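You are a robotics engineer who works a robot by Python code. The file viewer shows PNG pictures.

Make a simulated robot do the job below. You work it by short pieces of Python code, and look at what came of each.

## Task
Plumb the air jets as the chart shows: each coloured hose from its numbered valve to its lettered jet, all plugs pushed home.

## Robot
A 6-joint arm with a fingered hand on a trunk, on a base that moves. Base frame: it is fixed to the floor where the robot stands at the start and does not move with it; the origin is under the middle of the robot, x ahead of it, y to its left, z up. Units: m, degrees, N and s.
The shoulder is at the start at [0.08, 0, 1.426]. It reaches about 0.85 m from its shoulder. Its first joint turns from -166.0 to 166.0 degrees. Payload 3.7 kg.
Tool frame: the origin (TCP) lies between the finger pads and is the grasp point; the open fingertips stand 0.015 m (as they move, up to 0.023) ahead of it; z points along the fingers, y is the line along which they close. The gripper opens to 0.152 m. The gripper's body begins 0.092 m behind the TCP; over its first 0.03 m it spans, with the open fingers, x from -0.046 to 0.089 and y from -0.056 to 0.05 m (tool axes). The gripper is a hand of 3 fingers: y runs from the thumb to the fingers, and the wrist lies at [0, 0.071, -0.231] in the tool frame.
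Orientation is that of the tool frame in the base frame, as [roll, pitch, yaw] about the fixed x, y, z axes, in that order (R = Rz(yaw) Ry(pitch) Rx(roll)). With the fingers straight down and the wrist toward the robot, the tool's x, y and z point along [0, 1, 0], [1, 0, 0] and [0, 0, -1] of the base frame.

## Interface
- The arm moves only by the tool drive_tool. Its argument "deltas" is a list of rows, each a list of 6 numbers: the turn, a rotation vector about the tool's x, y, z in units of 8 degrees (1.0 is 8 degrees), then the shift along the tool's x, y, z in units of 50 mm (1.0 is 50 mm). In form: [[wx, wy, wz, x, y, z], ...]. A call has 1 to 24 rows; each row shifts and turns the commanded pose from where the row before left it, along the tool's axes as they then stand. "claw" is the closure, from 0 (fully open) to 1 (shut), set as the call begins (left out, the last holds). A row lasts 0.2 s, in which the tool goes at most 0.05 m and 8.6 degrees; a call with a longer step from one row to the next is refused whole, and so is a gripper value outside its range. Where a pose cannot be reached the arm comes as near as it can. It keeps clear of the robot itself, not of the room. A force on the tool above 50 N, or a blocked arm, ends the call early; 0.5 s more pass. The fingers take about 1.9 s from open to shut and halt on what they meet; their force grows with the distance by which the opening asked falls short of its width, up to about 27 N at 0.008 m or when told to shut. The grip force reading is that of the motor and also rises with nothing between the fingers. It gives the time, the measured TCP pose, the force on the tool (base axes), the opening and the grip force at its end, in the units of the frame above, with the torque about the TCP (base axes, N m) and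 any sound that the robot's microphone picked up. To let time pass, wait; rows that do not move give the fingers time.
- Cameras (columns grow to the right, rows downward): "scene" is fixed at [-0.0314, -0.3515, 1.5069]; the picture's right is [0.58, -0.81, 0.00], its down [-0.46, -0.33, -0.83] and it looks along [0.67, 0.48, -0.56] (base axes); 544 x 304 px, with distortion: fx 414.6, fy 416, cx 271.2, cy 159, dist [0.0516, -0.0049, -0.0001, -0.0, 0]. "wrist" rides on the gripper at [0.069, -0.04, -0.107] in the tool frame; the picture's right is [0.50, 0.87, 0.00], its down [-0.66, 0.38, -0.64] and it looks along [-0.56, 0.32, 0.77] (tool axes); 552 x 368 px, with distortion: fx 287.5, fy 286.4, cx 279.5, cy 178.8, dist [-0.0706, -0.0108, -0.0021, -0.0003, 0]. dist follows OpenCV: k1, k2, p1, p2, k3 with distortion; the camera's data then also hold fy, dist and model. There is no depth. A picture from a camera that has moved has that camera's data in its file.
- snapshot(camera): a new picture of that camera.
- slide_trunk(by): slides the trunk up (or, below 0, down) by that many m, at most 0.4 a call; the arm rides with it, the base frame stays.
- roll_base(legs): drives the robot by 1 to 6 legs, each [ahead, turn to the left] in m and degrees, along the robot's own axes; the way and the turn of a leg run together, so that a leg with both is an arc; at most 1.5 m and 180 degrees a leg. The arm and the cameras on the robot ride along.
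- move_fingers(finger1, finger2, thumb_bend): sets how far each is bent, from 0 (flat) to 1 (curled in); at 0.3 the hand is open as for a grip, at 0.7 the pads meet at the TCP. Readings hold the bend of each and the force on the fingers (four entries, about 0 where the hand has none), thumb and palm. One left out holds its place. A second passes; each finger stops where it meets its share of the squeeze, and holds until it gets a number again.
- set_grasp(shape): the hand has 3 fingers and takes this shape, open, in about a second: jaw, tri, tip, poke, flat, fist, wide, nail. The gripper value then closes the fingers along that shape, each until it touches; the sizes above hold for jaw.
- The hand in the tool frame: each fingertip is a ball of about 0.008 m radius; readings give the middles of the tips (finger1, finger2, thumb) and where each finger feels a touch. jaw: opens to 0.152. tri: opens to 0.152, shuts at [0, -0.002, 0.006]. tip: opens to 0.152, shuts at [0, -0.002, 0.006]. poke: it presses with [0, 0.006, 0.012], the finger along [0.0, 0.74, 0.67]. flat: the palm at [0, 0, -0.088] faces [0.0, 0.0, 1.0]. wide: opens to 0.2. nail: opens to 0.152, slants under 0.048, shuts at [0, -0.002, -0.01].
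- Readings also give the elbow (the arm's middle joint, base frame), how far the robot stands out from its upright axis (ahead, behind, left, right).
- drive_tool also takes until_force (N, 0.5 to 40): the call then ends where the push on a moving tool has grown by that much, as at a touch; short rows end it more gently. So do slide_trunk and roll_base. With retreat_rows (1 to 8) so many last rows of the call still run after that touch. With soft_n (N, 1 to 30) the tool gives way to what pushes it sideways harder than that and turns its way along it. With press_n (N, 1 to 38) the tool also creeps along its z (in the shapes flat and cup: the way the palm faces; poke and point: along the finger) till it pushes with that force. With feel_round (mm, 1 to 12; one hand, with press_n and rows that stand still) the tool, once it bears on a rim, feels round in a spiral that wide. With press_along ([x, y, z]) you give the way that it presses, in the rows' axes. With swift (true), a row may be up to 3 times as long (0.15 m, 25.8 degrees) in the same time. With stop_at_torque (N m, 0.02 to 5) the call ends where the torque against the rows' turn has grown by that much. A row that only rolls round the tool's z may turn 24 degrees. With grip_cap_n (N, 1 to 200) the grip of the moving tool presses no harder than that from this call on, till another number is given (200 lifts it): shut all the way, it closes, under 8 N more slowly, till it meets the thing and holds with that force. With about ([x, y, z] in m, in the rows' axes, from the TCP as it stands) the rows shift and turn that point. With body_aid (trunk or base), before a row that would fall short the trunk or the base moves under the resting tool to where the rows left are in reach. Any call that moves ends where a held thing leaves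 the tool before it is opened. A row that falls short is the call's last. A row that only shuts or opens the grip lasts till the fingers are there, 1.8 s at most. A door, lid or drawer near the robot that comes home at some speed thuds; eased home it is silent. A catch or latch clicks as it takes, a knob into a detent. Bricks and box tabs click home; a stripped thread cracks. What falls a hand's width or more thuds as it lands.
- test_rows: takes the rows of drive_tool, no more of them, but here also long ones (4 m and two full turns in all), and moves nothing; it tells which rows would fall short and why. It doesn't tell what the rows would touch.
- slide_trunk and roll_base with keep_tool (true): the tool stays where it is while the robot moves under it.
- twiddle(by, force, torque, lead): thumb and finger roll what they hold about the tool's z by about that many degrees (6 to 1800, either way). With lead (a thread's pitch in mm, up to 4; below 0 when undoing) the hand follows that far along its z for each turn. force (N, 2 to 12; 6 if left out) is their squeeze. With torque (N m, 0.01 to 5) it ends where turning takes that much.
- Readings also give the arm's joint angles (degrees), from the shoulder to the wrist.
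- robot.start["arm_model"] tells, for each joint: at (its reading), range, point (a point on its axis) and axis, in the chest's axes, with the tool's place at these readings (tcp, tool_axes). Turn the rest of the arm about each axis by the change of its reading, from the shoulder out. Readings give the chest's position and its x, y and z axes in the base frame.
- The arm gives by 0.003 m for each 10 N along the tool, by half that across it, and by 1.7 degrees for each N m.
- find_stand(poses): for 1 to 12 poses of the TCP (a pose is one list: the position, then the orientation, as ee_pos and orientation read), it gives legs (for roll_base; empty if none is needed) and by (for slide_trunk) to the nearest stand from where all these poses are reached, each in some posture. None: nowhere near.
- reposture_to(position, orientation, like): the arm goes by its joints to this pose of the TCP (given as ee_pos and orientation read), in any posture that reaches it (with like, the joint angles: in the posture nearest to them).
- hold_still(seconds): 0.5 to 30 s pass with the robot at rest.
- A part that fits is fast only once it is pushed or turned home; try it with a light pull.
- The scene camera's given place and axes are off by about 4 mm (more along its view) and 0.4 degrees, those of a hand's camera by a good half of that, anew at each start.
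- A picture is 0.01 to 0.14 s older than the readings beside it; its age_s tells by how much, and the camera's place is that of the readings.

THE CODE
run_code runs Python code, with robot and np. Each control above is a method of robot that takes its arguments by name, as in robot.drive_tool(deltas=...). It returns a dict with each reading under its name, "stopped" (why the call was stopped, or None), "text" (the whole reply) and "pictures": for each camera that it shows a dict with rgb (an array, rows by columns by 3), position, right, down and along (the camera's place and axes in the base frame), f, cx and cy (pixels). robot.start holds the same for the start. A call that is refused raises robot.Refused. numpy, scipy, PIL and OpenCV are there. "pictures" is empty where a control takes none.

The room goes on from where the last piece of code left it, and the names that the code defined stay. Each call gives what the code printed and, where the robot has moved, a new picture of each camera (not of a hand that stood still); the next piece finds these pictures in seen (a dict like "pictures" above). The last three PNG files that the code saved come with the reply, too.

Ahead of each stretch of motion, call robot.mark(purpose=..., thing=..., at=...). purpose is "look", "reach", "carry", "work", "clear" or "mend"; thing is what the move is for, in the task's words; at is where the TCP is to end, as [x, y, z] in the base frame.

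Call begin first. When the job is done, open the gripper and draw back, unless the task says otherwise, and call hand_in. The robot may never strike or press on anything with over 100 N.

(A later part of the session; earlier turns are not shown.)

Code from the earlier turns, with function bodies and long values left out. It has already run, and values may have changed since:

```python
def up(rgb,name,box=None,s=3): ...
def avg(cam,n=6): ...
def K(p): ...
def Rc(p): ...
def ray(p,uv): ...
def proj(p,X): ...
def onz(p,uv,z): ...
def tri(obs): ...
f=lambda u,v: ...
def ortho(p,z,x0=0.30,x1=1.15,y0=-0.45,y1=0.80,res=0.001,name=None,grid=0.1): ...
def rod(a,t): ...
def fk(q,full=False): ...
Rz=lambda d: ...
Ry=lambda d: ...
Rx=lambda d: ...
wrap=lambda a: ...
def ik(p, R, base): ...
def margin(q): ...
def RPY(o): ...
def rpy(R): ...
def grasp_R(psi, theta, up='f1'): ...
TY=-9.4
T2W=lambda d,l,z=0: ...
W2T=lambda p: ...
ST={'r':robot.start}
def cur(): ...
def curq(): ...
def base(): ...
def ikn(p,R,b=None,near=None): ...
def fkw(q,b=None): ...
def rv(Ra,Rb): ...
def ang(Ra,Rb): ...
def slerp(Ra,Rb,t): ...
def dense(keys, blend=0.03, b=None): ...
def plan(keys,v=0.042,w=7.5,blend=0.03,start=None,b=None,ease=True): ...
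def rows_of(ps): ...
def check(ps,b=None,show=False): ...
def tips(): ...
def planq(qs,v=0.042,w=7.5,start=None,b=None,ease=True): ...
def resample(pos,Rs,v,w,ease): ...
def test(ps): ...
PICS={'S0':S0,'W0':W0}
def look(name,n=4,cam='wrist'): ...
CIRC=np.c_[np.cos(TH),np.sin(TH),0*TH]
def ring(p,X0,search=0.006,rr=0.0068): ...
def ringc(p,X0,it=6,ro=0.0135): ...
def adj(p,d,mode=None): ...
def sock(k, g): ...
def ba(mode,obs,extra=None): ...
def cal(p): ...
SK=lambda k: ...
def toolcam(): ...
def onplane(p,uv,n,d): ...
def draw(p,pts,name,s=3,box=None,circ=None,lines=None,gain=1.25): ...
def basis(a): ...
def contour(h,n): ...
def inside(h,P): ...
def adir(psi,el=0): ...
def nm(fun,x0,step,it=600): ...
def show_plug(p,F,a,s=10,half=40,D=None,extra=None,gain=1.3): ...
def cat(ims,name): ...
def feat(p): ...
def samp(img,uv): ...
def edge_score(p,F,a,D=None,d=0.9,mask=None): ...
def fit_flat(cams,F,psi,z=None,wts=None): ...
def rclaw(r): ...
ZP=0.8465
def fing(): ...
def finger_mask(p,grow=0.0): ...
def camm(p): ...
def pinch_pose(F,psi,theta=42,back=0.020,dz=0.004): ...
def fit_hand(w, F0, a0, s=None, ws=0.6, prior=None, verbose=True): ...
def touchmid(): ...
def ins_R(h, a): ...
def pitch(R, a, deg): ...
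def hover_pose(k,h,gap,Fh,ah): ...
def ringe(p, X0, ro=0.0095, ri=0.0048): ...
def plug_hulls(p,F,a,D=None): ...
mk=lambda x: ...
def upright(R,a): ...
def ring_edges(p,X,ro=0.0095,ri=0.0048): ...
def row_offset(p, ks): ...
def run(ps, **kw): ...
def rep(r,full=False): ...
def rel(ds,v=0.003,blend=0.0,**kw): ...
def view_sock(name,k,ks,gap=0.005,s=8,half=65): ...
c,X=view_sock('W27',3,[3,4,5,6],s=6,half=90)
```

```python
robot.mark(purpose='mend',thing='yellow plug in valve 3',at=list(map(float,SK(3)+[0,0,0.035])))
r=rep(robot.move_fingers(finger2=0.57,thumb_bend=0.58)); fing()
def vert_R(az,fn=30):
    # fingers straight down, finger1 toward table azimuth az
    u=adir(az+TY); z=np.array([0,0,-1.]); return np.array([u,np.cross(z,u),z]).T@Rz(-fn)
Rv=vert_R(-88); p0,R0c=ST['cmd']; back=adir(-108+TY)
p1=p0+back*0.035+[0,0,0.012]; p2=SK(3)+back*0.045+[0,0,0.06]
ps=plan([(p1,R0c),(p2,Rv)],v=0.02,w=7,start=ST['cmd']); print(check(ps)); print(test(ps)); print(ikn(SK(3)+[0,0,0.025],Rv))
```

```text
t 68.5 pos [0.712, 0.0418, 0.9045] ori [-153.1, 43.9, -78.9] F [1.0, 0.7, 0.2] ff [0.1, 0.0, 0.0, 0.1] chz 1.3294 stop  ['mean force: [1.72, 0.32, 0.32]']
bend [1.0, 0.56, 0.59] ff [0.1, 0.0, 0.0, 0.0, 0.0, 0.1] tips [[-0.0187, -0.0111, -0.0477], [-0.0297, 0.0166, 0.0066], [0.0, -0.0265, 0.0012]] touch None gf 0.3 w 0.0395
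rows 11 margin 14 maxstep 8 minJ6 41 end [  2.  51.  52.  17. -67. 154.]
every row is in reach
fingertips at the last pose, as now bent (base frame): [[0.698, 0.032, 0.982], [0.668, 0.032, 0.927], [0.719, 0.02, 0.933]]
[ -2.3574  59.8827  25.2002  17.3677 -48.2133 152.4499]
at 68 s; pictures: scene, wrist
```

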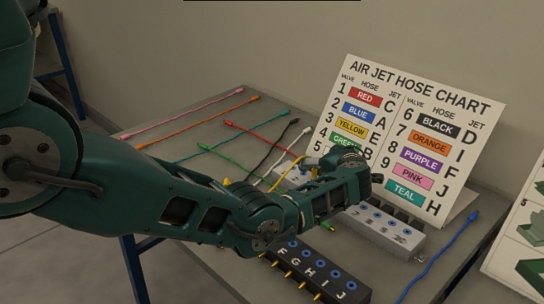

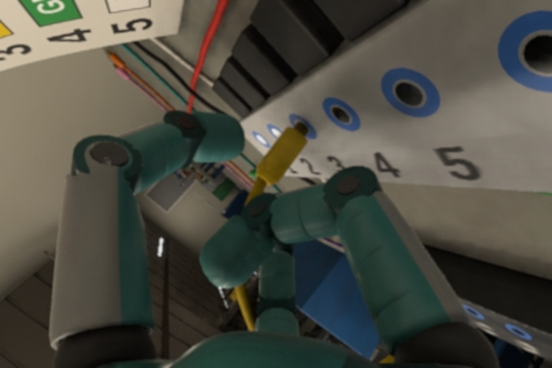

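```python
r=run(ps[:5]); r=run(ps[4:],claw=0.74); fing()
S28=look('S28',cam='scene'); up(S28['rgb'],'s.png',(130,100,440,304),5); W28=look('W28'); up(W28['rgb'],'w.png')
```

```text
t 69.8 pos [0.6973, 0.0107, 0.9188] ori [-159.1, 34.5, -78.0] F [-0.3, -1.0, 0.2] ff [0.0, 0.0, 0.0, 0.0] chz 1.3294 stop  []
t 71.9 pos [0.694, 0.0101, 0.933] ori [179.9, -0.1, -67.5] F [-0.1, 0.4, 0.5] ff [0.1, 0.0, 0.0, 0.0] chz 1.3294 stop  []
bend [0.62, 0.62, 0.58] ff [0.1, 0.0, 0.0, 0.0, 0.0, 0.0] tips [[0.0208, 0.0125, 0.005], [-0.0211, 0.0119, 0.0044], [-0.0005, -0.0288, 0.0063]] touch None gf 0.1 w 0.0411
at 72 s; pictures: scene, wrist, s.png, w.png
```

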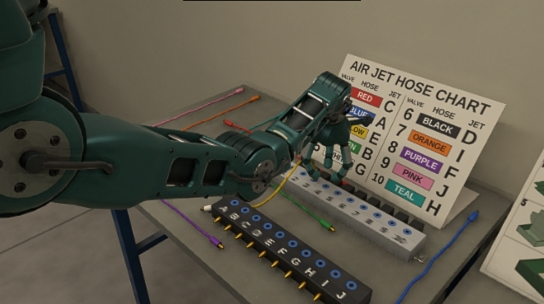

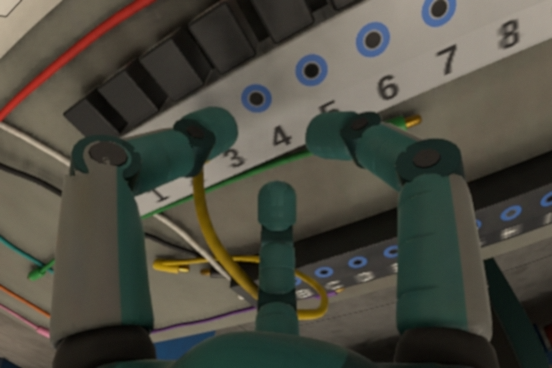

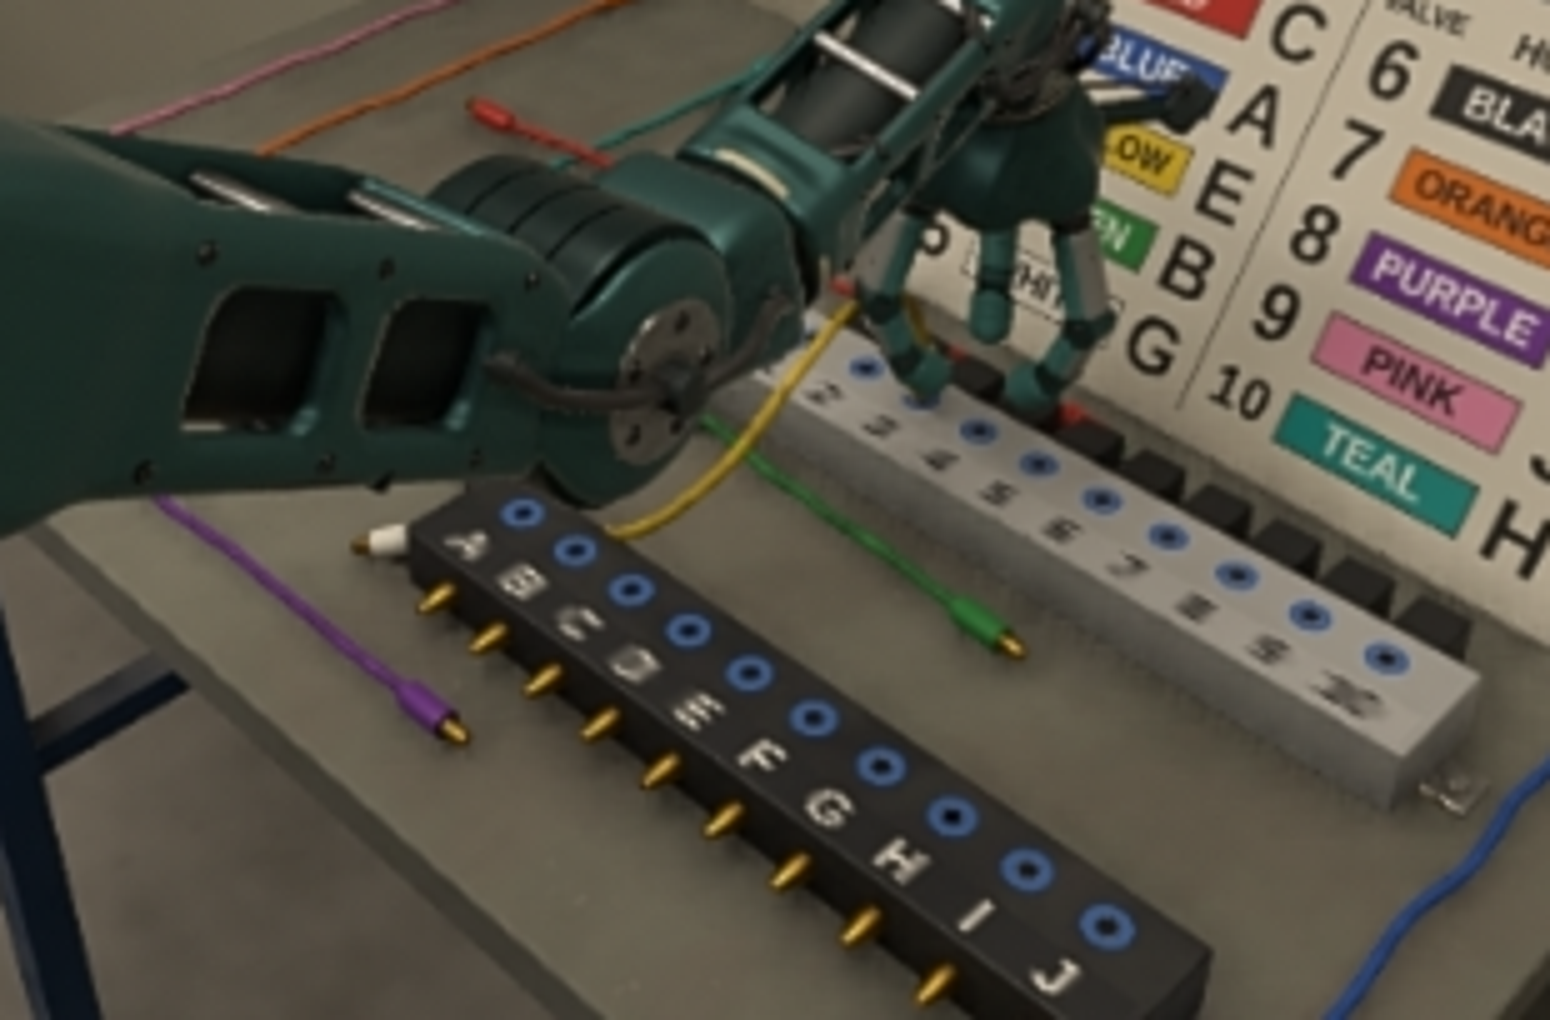

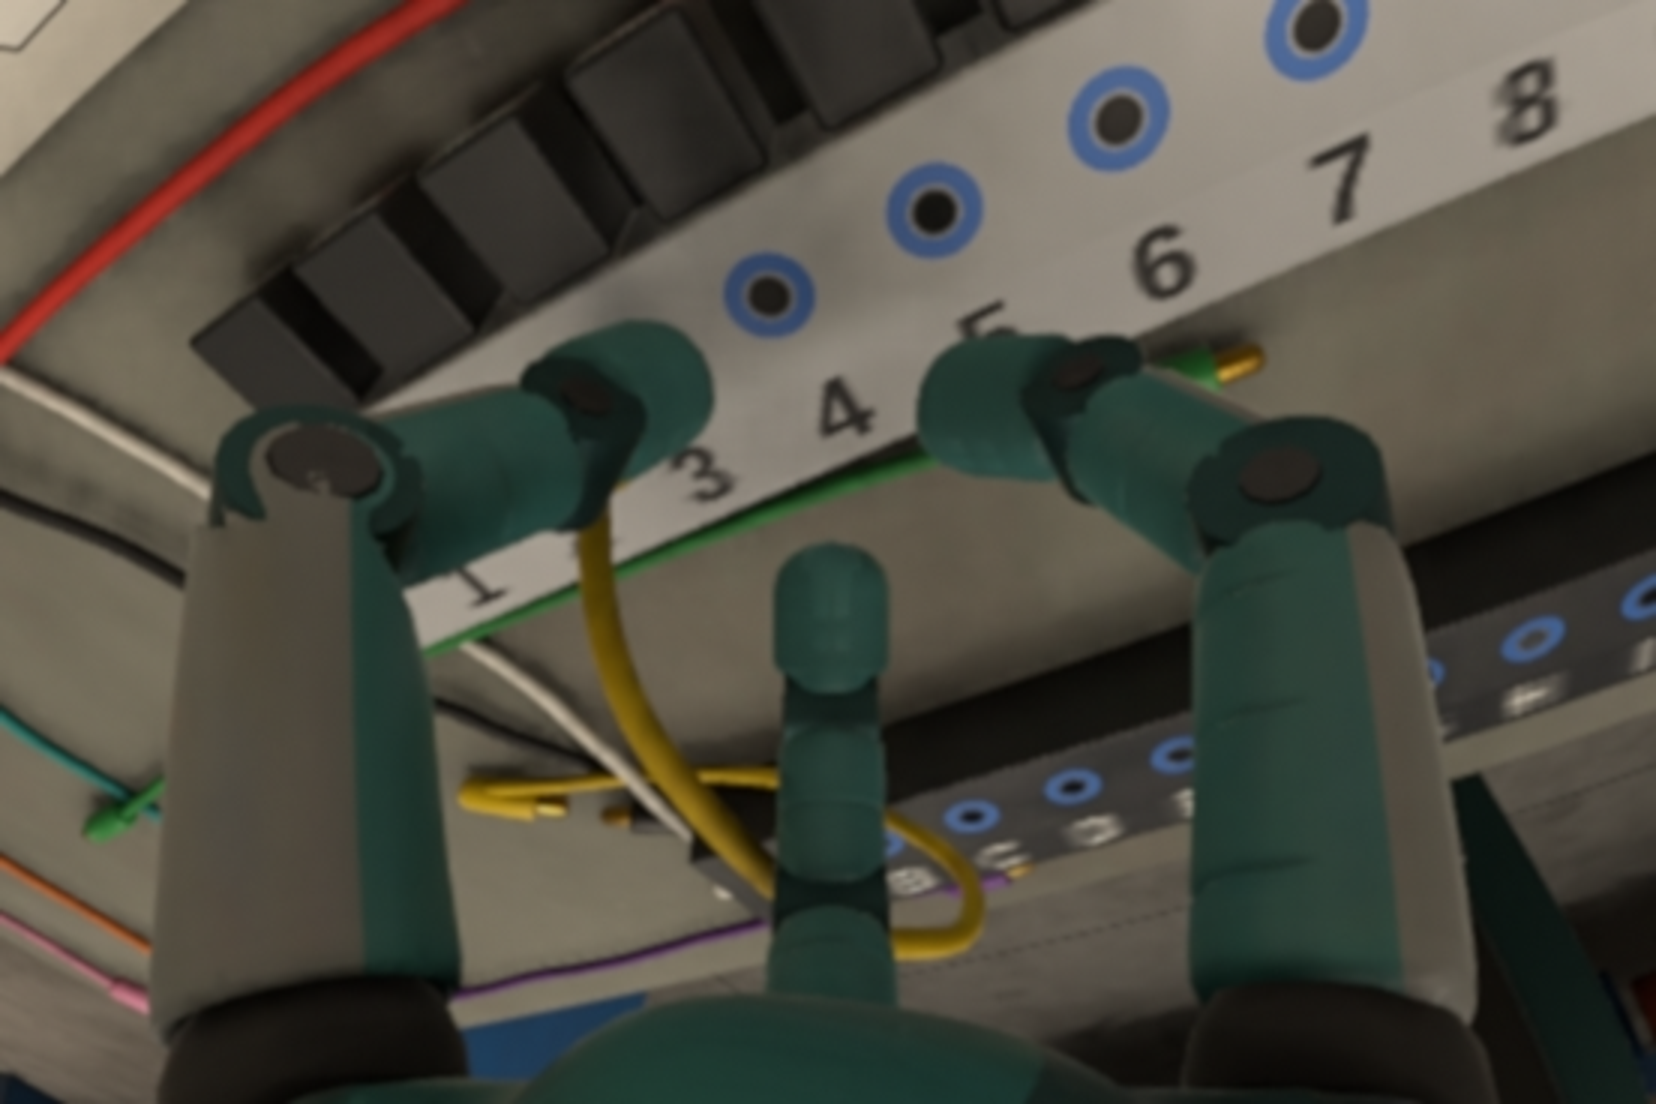

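```python
c=camm(W28); x,v=row_offset(c,[4,5,6]); print(x*1e3,v); X=SK(3)+x
p0,R0c=ST['cmd']; e=p0-cur()[0]; print('cmd-meas',e)
tg=X+[0,0,0.032]
ps=plan([(tg+[0,0,0.018],R0c),(tg,R0c)],v=0.014,start=ST['cmd'],blend=0.015); print(check(ps)); r=run(ps); fing()
c,X=view_sock('W29',3,[4,5,6],s=6,half=90); print(tips()[1]-X)
```

```text
[-1.2257  0.8981 -2.1604] 1.4030381043245144
cmd-meas [0.0001 0.0006 0.0025]
rows 6 margin 17 maxstep 6 minJ6 51 end [ -2.  58.  30.  17. -51. 154.]
t 73.5 pos [0.7145, 0.053, 0.9034] ori [179.9, 0.0, -67.5] F [-0.1, -0.6, -0.3] ff [0.0, 0.0, 0.1, 0.0] chz 1.3294 stop  []
bend [0.6, 0.6, 0.6] ff [0.0, 0.0, 0.0, 0.0, 0.1, 0.0] tips [[0.0249, 0.0144, 0.0062], [-0.0231, 0.0139, 0.0056], [-0.0005, -0.0288, 0.0063]] touch None gf 0.1 w 0.0393
row off [-0.1  2.7 -1.7] 1.18
[[-0.004  -0.0288  0.0235]
 [-0.0219  0.0157  0.0241]
 [ 0.0262  0.0112  0.0233]]
at 74 s; pictures: scene, wrist, a.png
```

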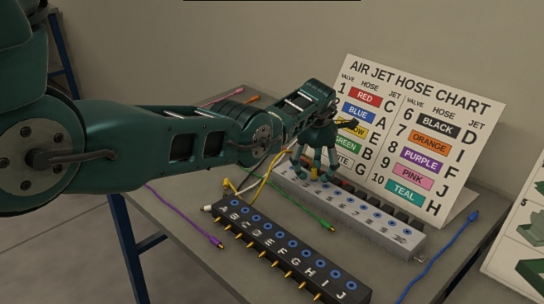

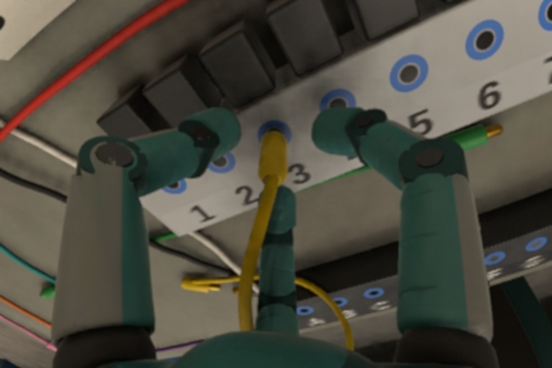

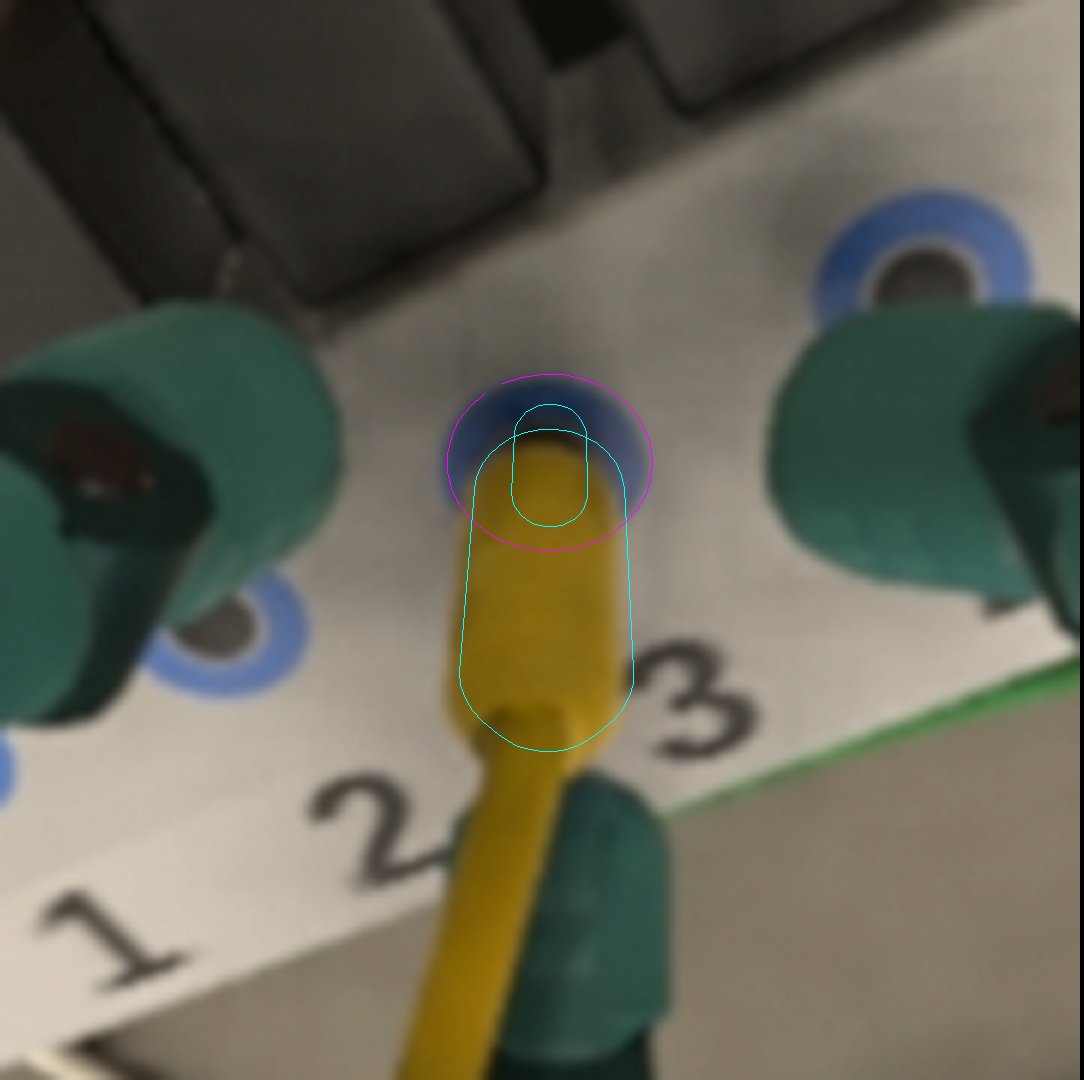

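```python
robot.mark(purpose='work',thing='push yellow plug home in valve 3',at=list(map(float,SK(3)+[0,0,0.026])))
p0,R0c=ST['cmd']; ps=plan([(p0+[0,0.0008,0.001],R0c)],start=ST['cmd'],ease=False); ps=ps+[ps[-1]]*8
r=run(ps,claw=1.0); fing()
c,X=view_sock('W30',3,[4,5,6],s=6,half=90); print(tips()[1]-X)
```

```text
t 76.1 pos [0.7156, 0.0524, 0.9035] ori [180.0, -0.1, -67.5] F [2.2, -1.2, 0.1] ff [25.1, 23.7, 28.6, 0.0] chz 1.329 stop  ['mean force: [0.5, -0.26, 0.27]']
bend [0.69, 0.68, 0.68] ff [25.1, 23.7, 0.1, 0.0, 28.6, 0.0] tips [[0.0084, 0.0054, 0.0055], [-0.0106, 0.006, 0.0062], [0.0007, -0.0125, 0.0056]] touch [[0.0046, 0.0035, 0.0063], [-0.0068, 0.004, 0.0058], [-0.0003, -0.0074, 0.0058]] gf 26.8 w 0.008
row off [ 0.4  1.5 -1.4] 1.34
[[-0.0014 -0.0096  0.024 ]
 [-0.0093  0.0077  0.0232]
 [ 0.0122  0.0044  0.0239]]
at 76 s; pictures: scene, wrist, a.png
```

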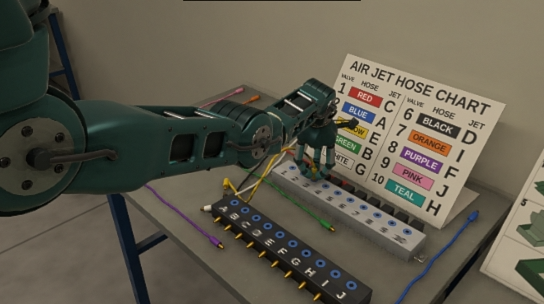

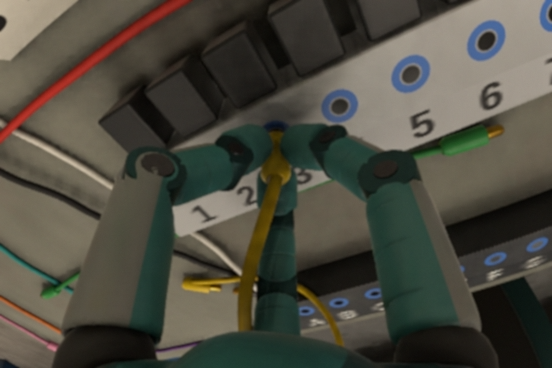

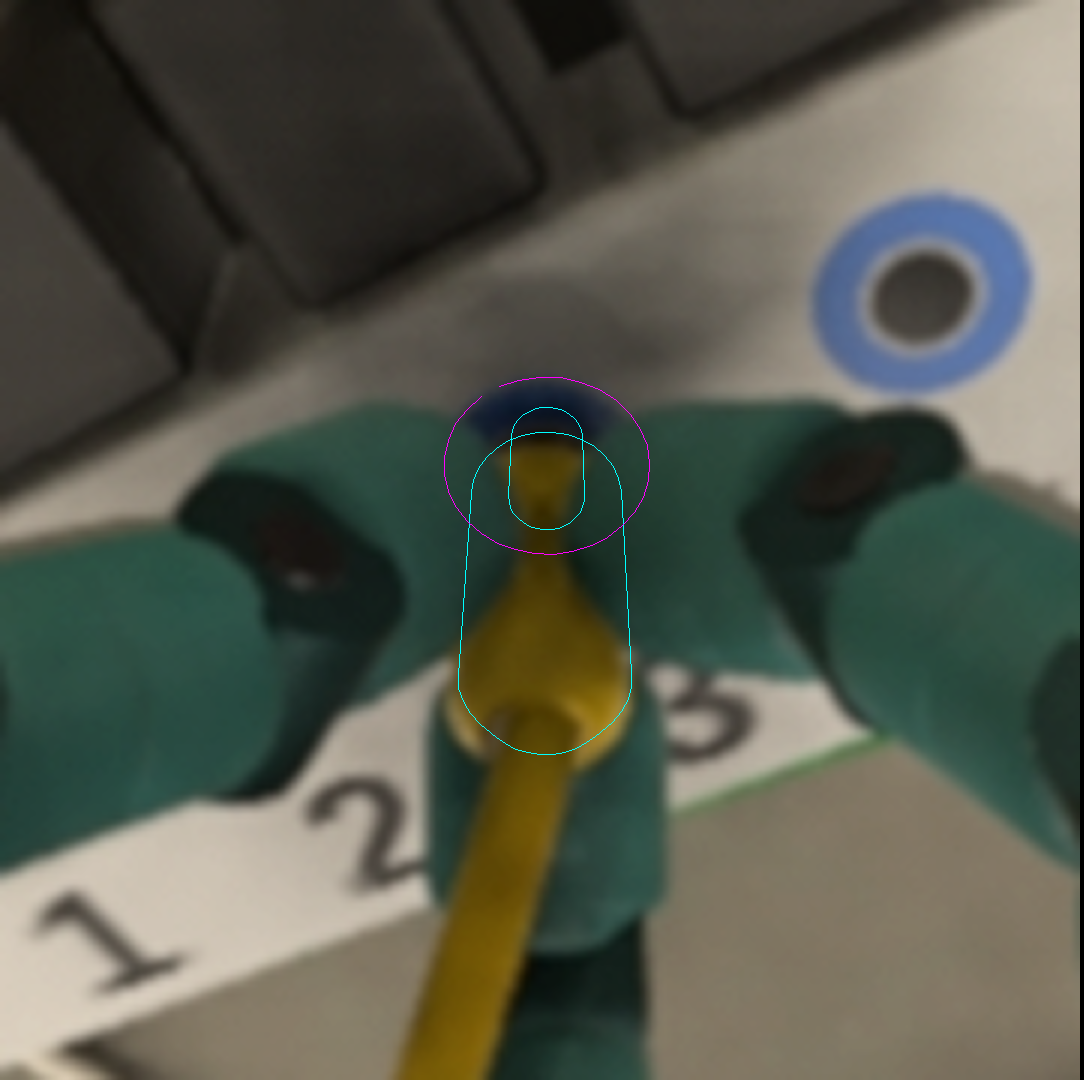

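```python
ims=[]
for i in range(5):
    r=rel([[0.0003,-0.0002,-0.003]],v=0.0015); fing()
    c=camm(look('tmp',2)); x,v=row_offset(c,[4,5,6]); X=SK(3)+x; print('   row',np.round(x*1e3,1),'tcp above ring',round((cur()[0][2]-X[2])*1e3,1))
    ims.append(show_plug(c,X+[0,0,0.005],np.array([0,0,-1.]),4,45,extra=[X+CIRC*0.0095]))
    if r['force'][2]>23: break
cat(ims,'a.png')
```

```text
t 76.8 pos [0.7159, 0.0525, 0.9034] ori [-180.0, -0.2, -67.4] F [1.1, -0.9, 0.9] ff [25.8, 24.4, 28.7, 0.0] chz 1.3279 stop  []
bend [0.69, 0.68, 0.68] ff [25.8, 24.4, 0.0, 0.0, 28.7, 0.0] tips [[0.0084, 0.0054, 0.0055], [-0.0106, 0.006, 0.0062], [0.0007, -0.0125, 0.0056]] touch [[0.0048, 0.0029, 0.0064], [-0.0068, 0.004, 0.0056], [0.0002, -0.0071, 0.0063]] gf 26.4 w 0.008
   row [ 0.5  1.4 -1. ] tcp above ring 28.9
t 77.6 pos [0.7159, 0.0524, 0.9021] ori [-180.0, -0.1, -67.4] F [-0.2, -0.3, 5.4] ff [27.2, 26.3, 29.1, 0.0] chz 1.3288 stop  []
bend [0.69, 0.68, 0.68] ff [27.2, 26.3, 0.1, 0.1, 29.1, 0.0] tips [[0.0084, 0.0054, 0.0055], [-0.0106, 0.0057, 0.0056], [0.0007, -0.0125, 0.0056]] touch [[0.0047, 0.0024, 0.0061], [-0.0074, 0.0039, 0.0048], [-0.0001, -0.0073, 0.0063]] gf 27.3 w 0.0081
   row [ 0.   1.4 -1.6] tcp above ring 28.2
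t 78.4 pos [0.7158, 0.052, 0.9006] ori [-179.9, -0.2, -67.4] F [-0.1, 0.4, 8.1] ff [27.6, 27.2, 29.6, 0.0] chz 1.3288 stop  []
bend [0.69, 0.68, 0.68] ff [27.6, 27.2, 0.0, 0.1, 29.6, 0.0] tips [[0.0084, 0.0054, 0.0055], [-0.0106, 0.0057, 0.0056], [0.0007, -0.0125, 0.0056]] touch [[0.0054, 0.002, 0.0057], [-0.0073, 0.0033, 0.0048], [0.0003, -0.0063, 0.0065]] gf 27.1 w 0.0082
   row [-0.1  1.1 -1.9] tcp above ring 27.0
t 79.2 pos [0.7162, 0.0516, 0.9006] ori [-179.9, -0.2, -67.4] F [-2.2, -0.3, 12.2] ff [28.8, 29.2, 29.5, 0.1] chz 1.3285 stop  []
bend [0.69, 0.68, 0.68] ff [28.8, 29.2, 0.0, 0.0, 29.5, 0.1] tips [[0.0084, 0.0054, 0.0055], [-0.0106, 0.0057, 0.0056], [0.0007, -0.0125, 0.0056]] touch [[0.0047, 0.003, 0.006], [-0.0079, 0.0039, 0.0048], [0.0006, -0.0064, 0.0058]] gf 27.2 w 0.0083
   row [-0.4  0.8 -1.5] tcp above ring 26.6
t 80.1 pos [0.7167, 0.0522, 0.8995] ori [-179.6, -0.1, -67.5] F [-2.5, 0.4, 13.7] ff [29.0, 29.8, 30.3, 0.0] chz 1.3286 stop  []
bend [0.69, 0.69, 0.68] ff [29.0, 29.8, 0.1, 0.0, 30.3, 0.0] tips [[0.0084, 0.0054, 0.0055], [-0.0106, 0.0057, 0.0056], [0.0007, -0.0125, 0.0056]] touch [[0.0046, 0.0042, 0.0064], [-0.0074, 0.0047, 0.0047], [0.0006, -0.0071, 0.0064]] gf 27.0 w 0.0081
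   row [-0.   1.9 -1.7] tcp above ring 25.8
at 80 s; pictures: scene, wrist, a.png
```

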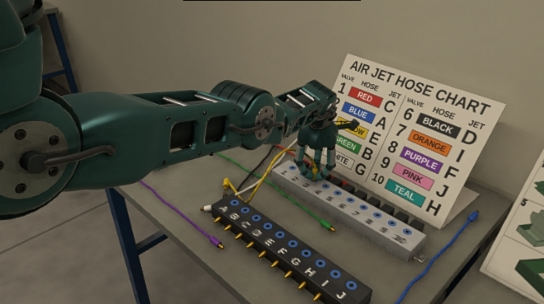

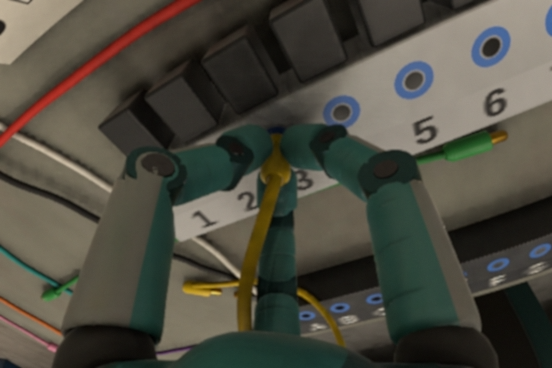

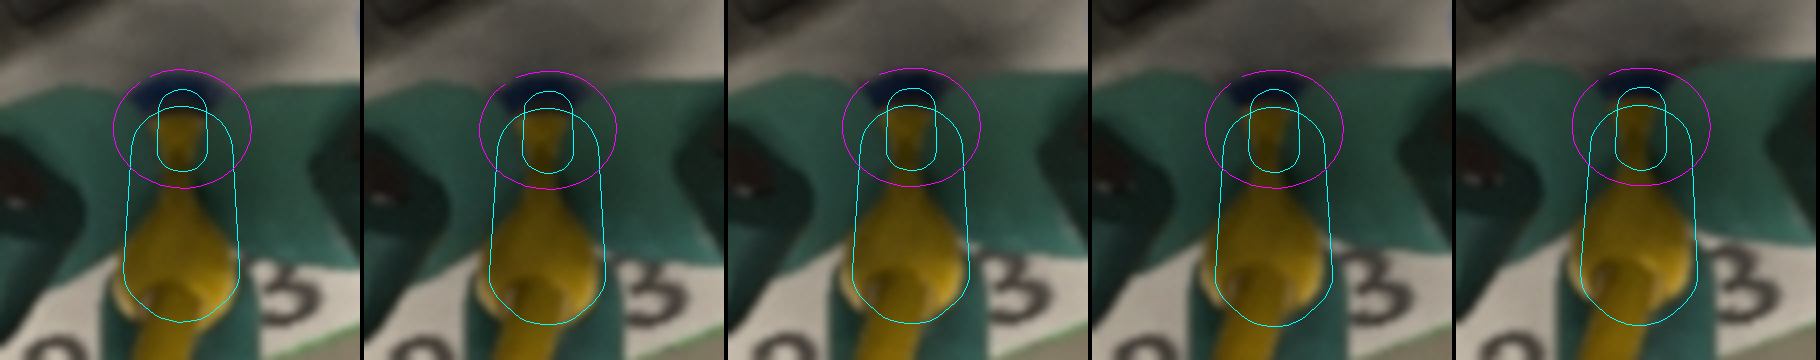

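```python
ims=[]
for i in range(5):
    r=rel([[0.0,0,-0.004]],v=0.002)
    c=camm(look('tmp',2)); x,v=row_offset(c,[4,5,6]); X=SK(3)+x; print('   row',np.round(x*1e3,1),'tcp above ring',round((cur()[0][2]-X[2])*1e3,1))
    ims.append(show_plug(c,X+[0,0,0.0],np.array([0,0,-1.]),4,45,extra=[X+CIRC*0.0095]))
    if r['force'][2]>26: break
cat(ims,'a.png'); print(r['text'])
```

```text
t 84.6 pos [0.716, 0.0511, 0.8964] ori [-179.6, -0.1, -67.5] F [-3.8, 0.9, 13.8] ff [29.2, 30.0, 29.9, 0.0] chz 1.3265 stop  ['heard: snap']
   row [-0.3  0.8 -0.7] tcp above ring 21.6
t 85.4 pos [0.7159, 0.0511, 0.8962] ori [-179.3, -0.3, -67.4] F [-2.6, 0.0, 16.2] ff [29.7, 30.3, 30.3, 0.0] chz 1.3272 stop  []
   row [-0.2  0.8 -0.6] tcp above ring 21.4
t 86.7 pos [0.7146, 0.0507, 0.8955] ori [-178.7, -0.5, -67.4] F [-1.7, 0.8, 19.6] ff [30.0, 30.9, 31.2, 0.0] chz 1.3302 stop  []
   row [-1.2  0.4 -1.1] tcp above ring 21.1
t 86.9 pos [0.7146, 0.0508, 0.8955] ori [-178.7, -0.4, -67.4] F [-2.8, 0.9, 20.7] ff [30.3, 30.9, 31.0, 0.1] chz 1.3301 stop  ['out of reach, approached as far as the arm can: row 1 (row 1: the arm is stretched; short by 0.003 m and 0.0 degrees)']
   row [-1.1  0.6 -1.1] tcp above ring 21.1
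t 87.8 pos [0.7147, 0.0507, 0.8951] ori [-178.4, -0.4, -67.6] F [-3.6, 1.8, 25.9] ff [30.7, 31.7, 32.0, 0.0] chz 1.3293 stop  []
   row [-1.3  0.6 -1.2] tcp above ring 20.9
time_s: 87.8
ee_pos: [0.7147, 0.0507, 0.8951]
orientation: [-178.4, -0.4, -67.6]
force: [-3.6, 1.8, 25.9]
wrist_torque: [0.05, 0.05, 0.02]
grip_width: 0.0093
finger_force: 26.6
shape: jaw
bend: [0.69, 0.69, 0.68]
finger forces: [30.7, 31.7, 0.0, 0.0, 32.0, 0.0]
fingertips: [[0.009, 0.0059, 0.0054], [-0.0106, 0.0057, 0.0056], [0.0003, -0.0105, 0.0057]]
touch: [[0.0051, 0.0035, 0.0045], [-0.0068, 0.0044, 0.0058], [0.0003, -0.0064, 0.0048]]
joint angles: [-2.4, 61.6, 0.0, 19.0, 19.1, -42.6, 150.2]
elbow: [0.3953, 0.0141, 1.196]
joints allow a turn about the tool's z of: [10.0, 0.0]
trunk travel left (down, up): [-0.689, 0.151]
robot x, y, heading: [0.0019, 0.0011, 0.0]
stands out: [0.802, 0.268, 0.304, 0.304]
chest position: [-0.007, -0.0007, 1.3293]
chest axes: [[1.0, 0.0001, 0.0051], [-0.0001, 1.0, 0.0002], [-0.0051, -0.0002, 1.0]]
at 88 s; pictures: scene, wrist, a.png
```

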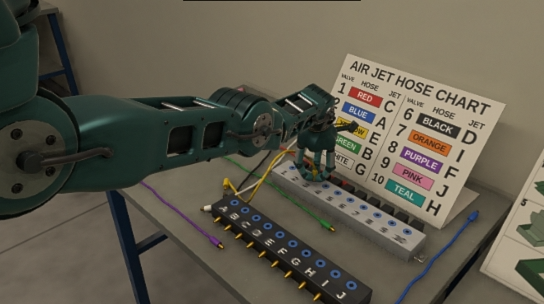

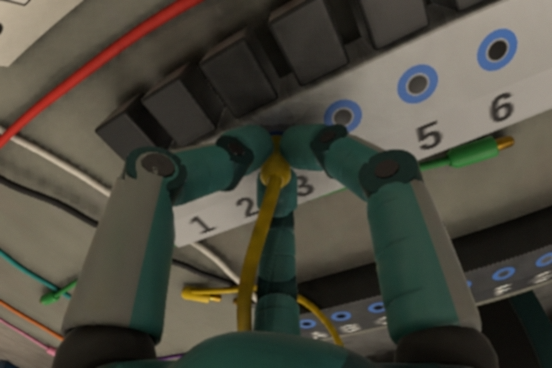

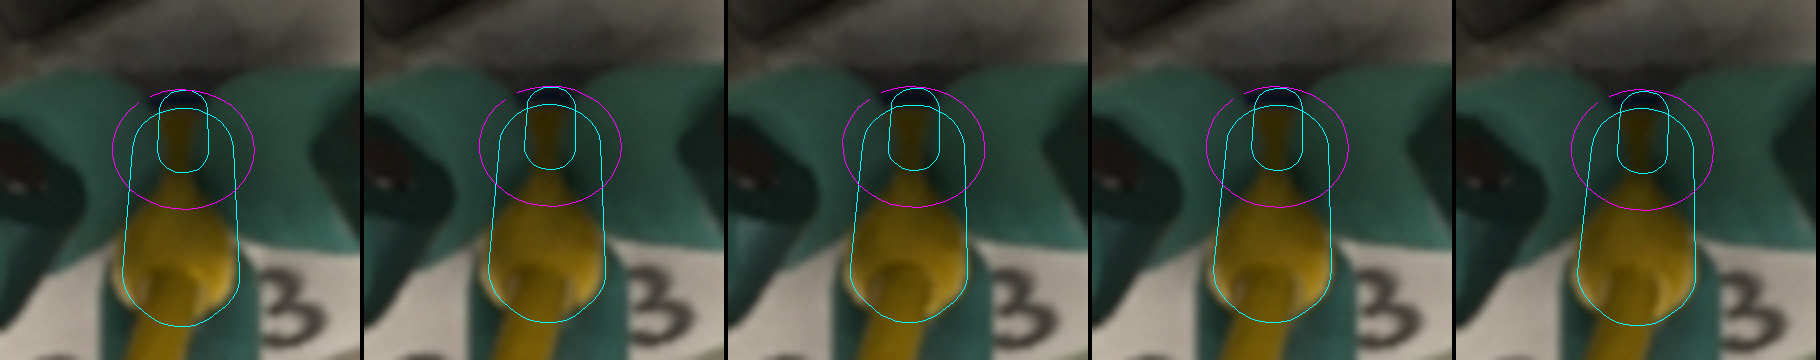

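```python
robot.mark(purpose='clear',thing='yellow hose',at=[0.715,0.05,1.05])
print(ST['cmd'][0])
r=rel([[0,0,0.018]],v=0.008)
r=rep(robot.drive_tool(deltas=[[0.0]*6],claw=0.78)); fing()
r=rep(robot.slide_trunk(by=0.145)); ST['cmd']=cur()
S31=look('S31',cam='scene'); up(S31['rgb'],'s.png',(130,100,440,304),5); W31=look('W31'); up(W31['rgb'],'w.png')
```

```text
[0.7151 0.0513 0.8713]
t 88.7 pos [0.7155, 0.051, 0.8965] ori [-179.3, -0.3, -67.5] F [5.0, 1.6, 0.5] ff [27.8, 27.1, 31.1, 0.0] chz 1.3286 stop  []
t 91.0 pos [0.7147, 0.0501, 0.8973] ori [-179.3, -0.2, -67.5] F [-0.3, -0.2, -1.1] ff [0.0, 0.1, 0.0, 0.0] chz 1.3299 stop  ['mean force: [1.27, -0.11, -0.77]']
bend [0.61, 0.59, 0.61] ff [0.0, 0.1, 0.0, 0.1, 0.0, 0.0] tips [[0.0216, 0.0129, 0.0058], [-0.0249, 0.0146, 0.0078], [0.0002, -0.0244, 0.0059]] touch None gf 0.1 w 0.0353
t 93.4 pos [0.7145, 0.0516, 1.0418] ori [-179.3, -0.3, -67.6] F [-0.2, -0.4, 0.0] ff [0.0, 0.1, 0.0, 0.0] chz 1.4731 stop  []
at 93 s; pictures: scene, wrist, s.png, w.png
```

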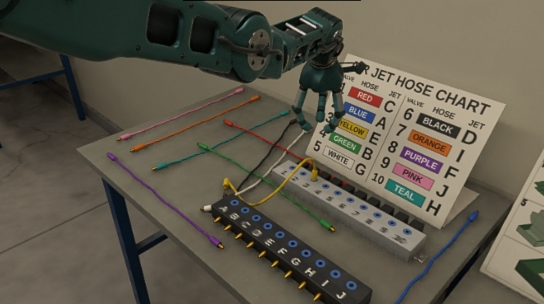

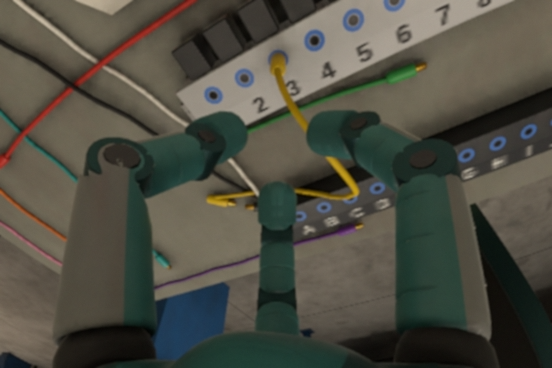

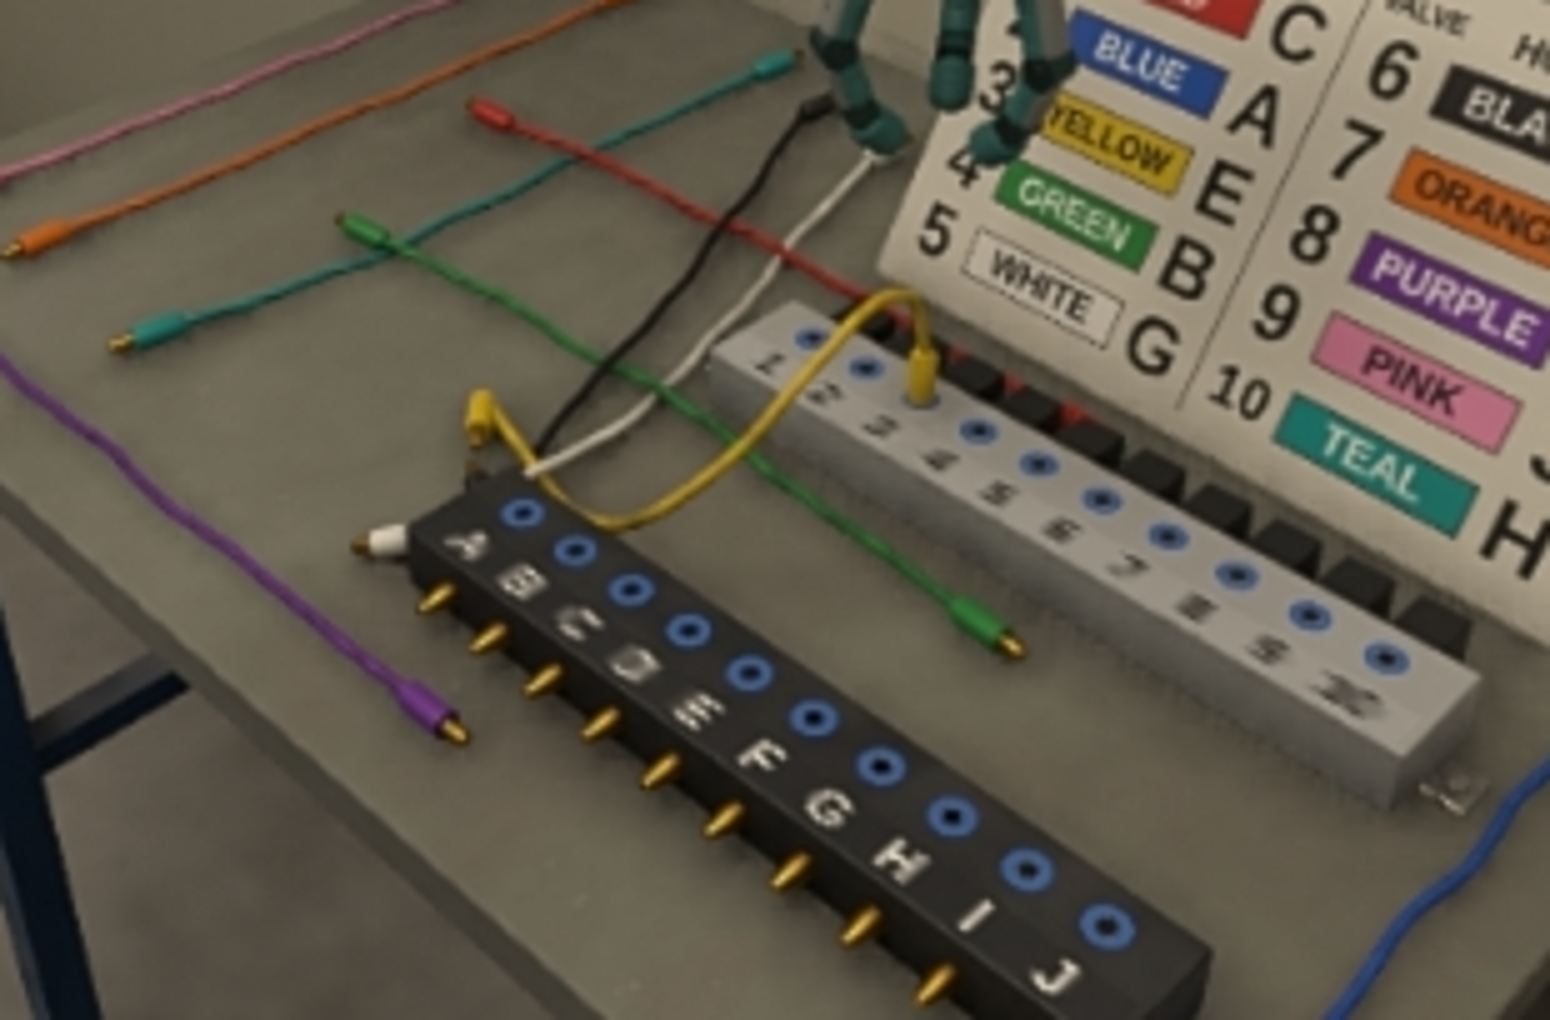

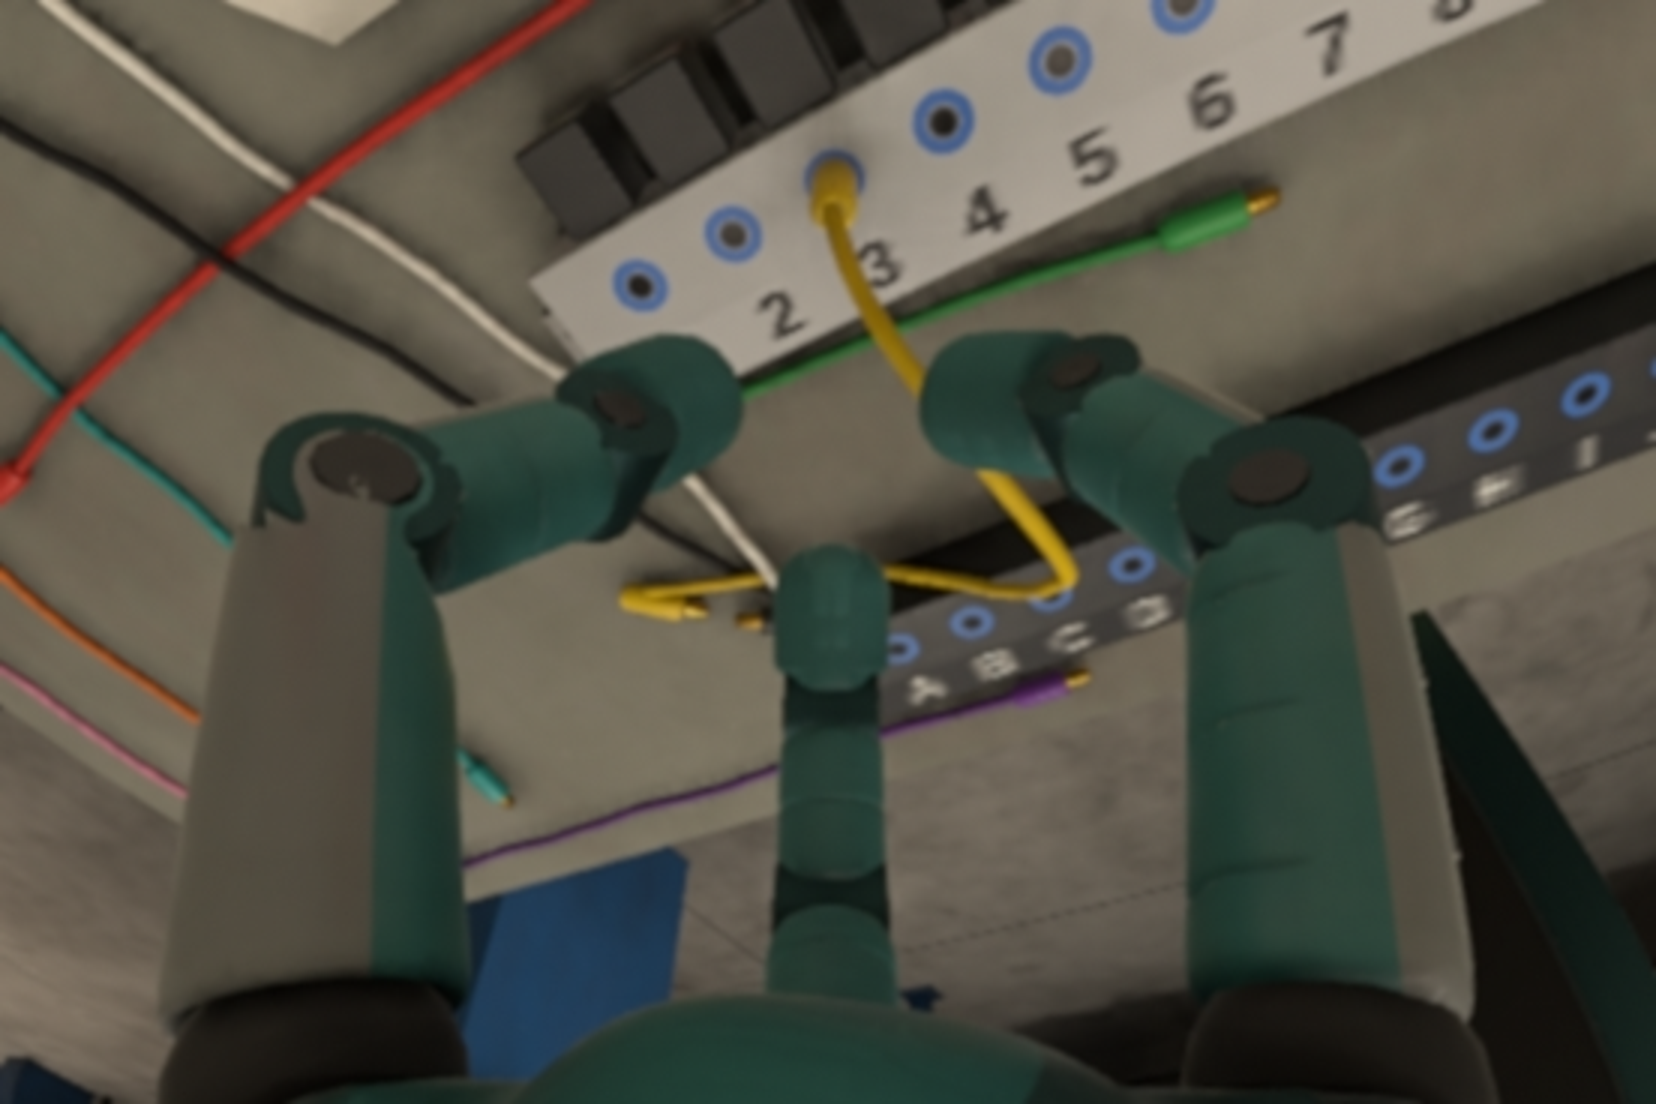

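```python
s31,w31=cal(S31),cal(W31); w29=cal(PICS['W29']); w28=cal(W28)
g5=lambda u,v:(130+(u+.5)/5-.5,100+(v+.5)/5-.5)
for n,a,b,c in [('y tip',(478,440),(702,611),(562,808)),('y rear',(484,397),(626,601),(466,793)),('black tip',(472,465),(742,622),(608,818))]:
    X,e=tri([(s31,g5(*a)),(w31,f(*b)),(w28,f(*c))]); print(n,X,W2T(X),e)
print('white tip',W2T(onz(s31,g5(356,547),ZP)),'face',W2T(onz(s31,g5(374,542),ZP)))
for n,a in [('jet LF',(408,528)),('jet LB',(512,465)),('valve LF',(712,347)),('valve LB',(792,303))]: print(n,W2T(onz(s31,g5(*a),0.875)))
up(S31['rgb'],'s.png',(190,150,290,230),12); up(W31['rgb'],'w.png',(190,140,310,240),10); up(W28['rgb'],'w2.png',(140,200,280,320),9)
```

```text
y tip [0.5843 0.2342 0.8481] [0.5382 0.3265 0.8481] [array([-0.1,  0. ]), array([ 0.7, -0.1]), array([-0.9,  0.1])]
y rear [0.6139 0.2568 0.8489] [0.5637 0.3536 0.8489] [array([-0.4, -0.4]), array([ 0.6, -1.3]), array([-0.2,  0.7])]
black tip [0.5674 0.2237 0.8481] [0.5233 0.3134 0.8481] [array([-0.1, -0.1]), array([ 0.2, -0.3]), array([-0.1,  0.1])]
white tip [0.4453 0.3054 0.8465] face [0.4536 0.3022 0.8465]
jet LF [0.4523 0.2708 0.875 ]
jet LB [0.5167 0.2721 0.875 ]
valve LF [0.6545 0.2731 0.875 ]
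valve LB [0.7139 0.2715 0.875 ]
at 93 s; pictures: s.png, w.png, w2.png
```

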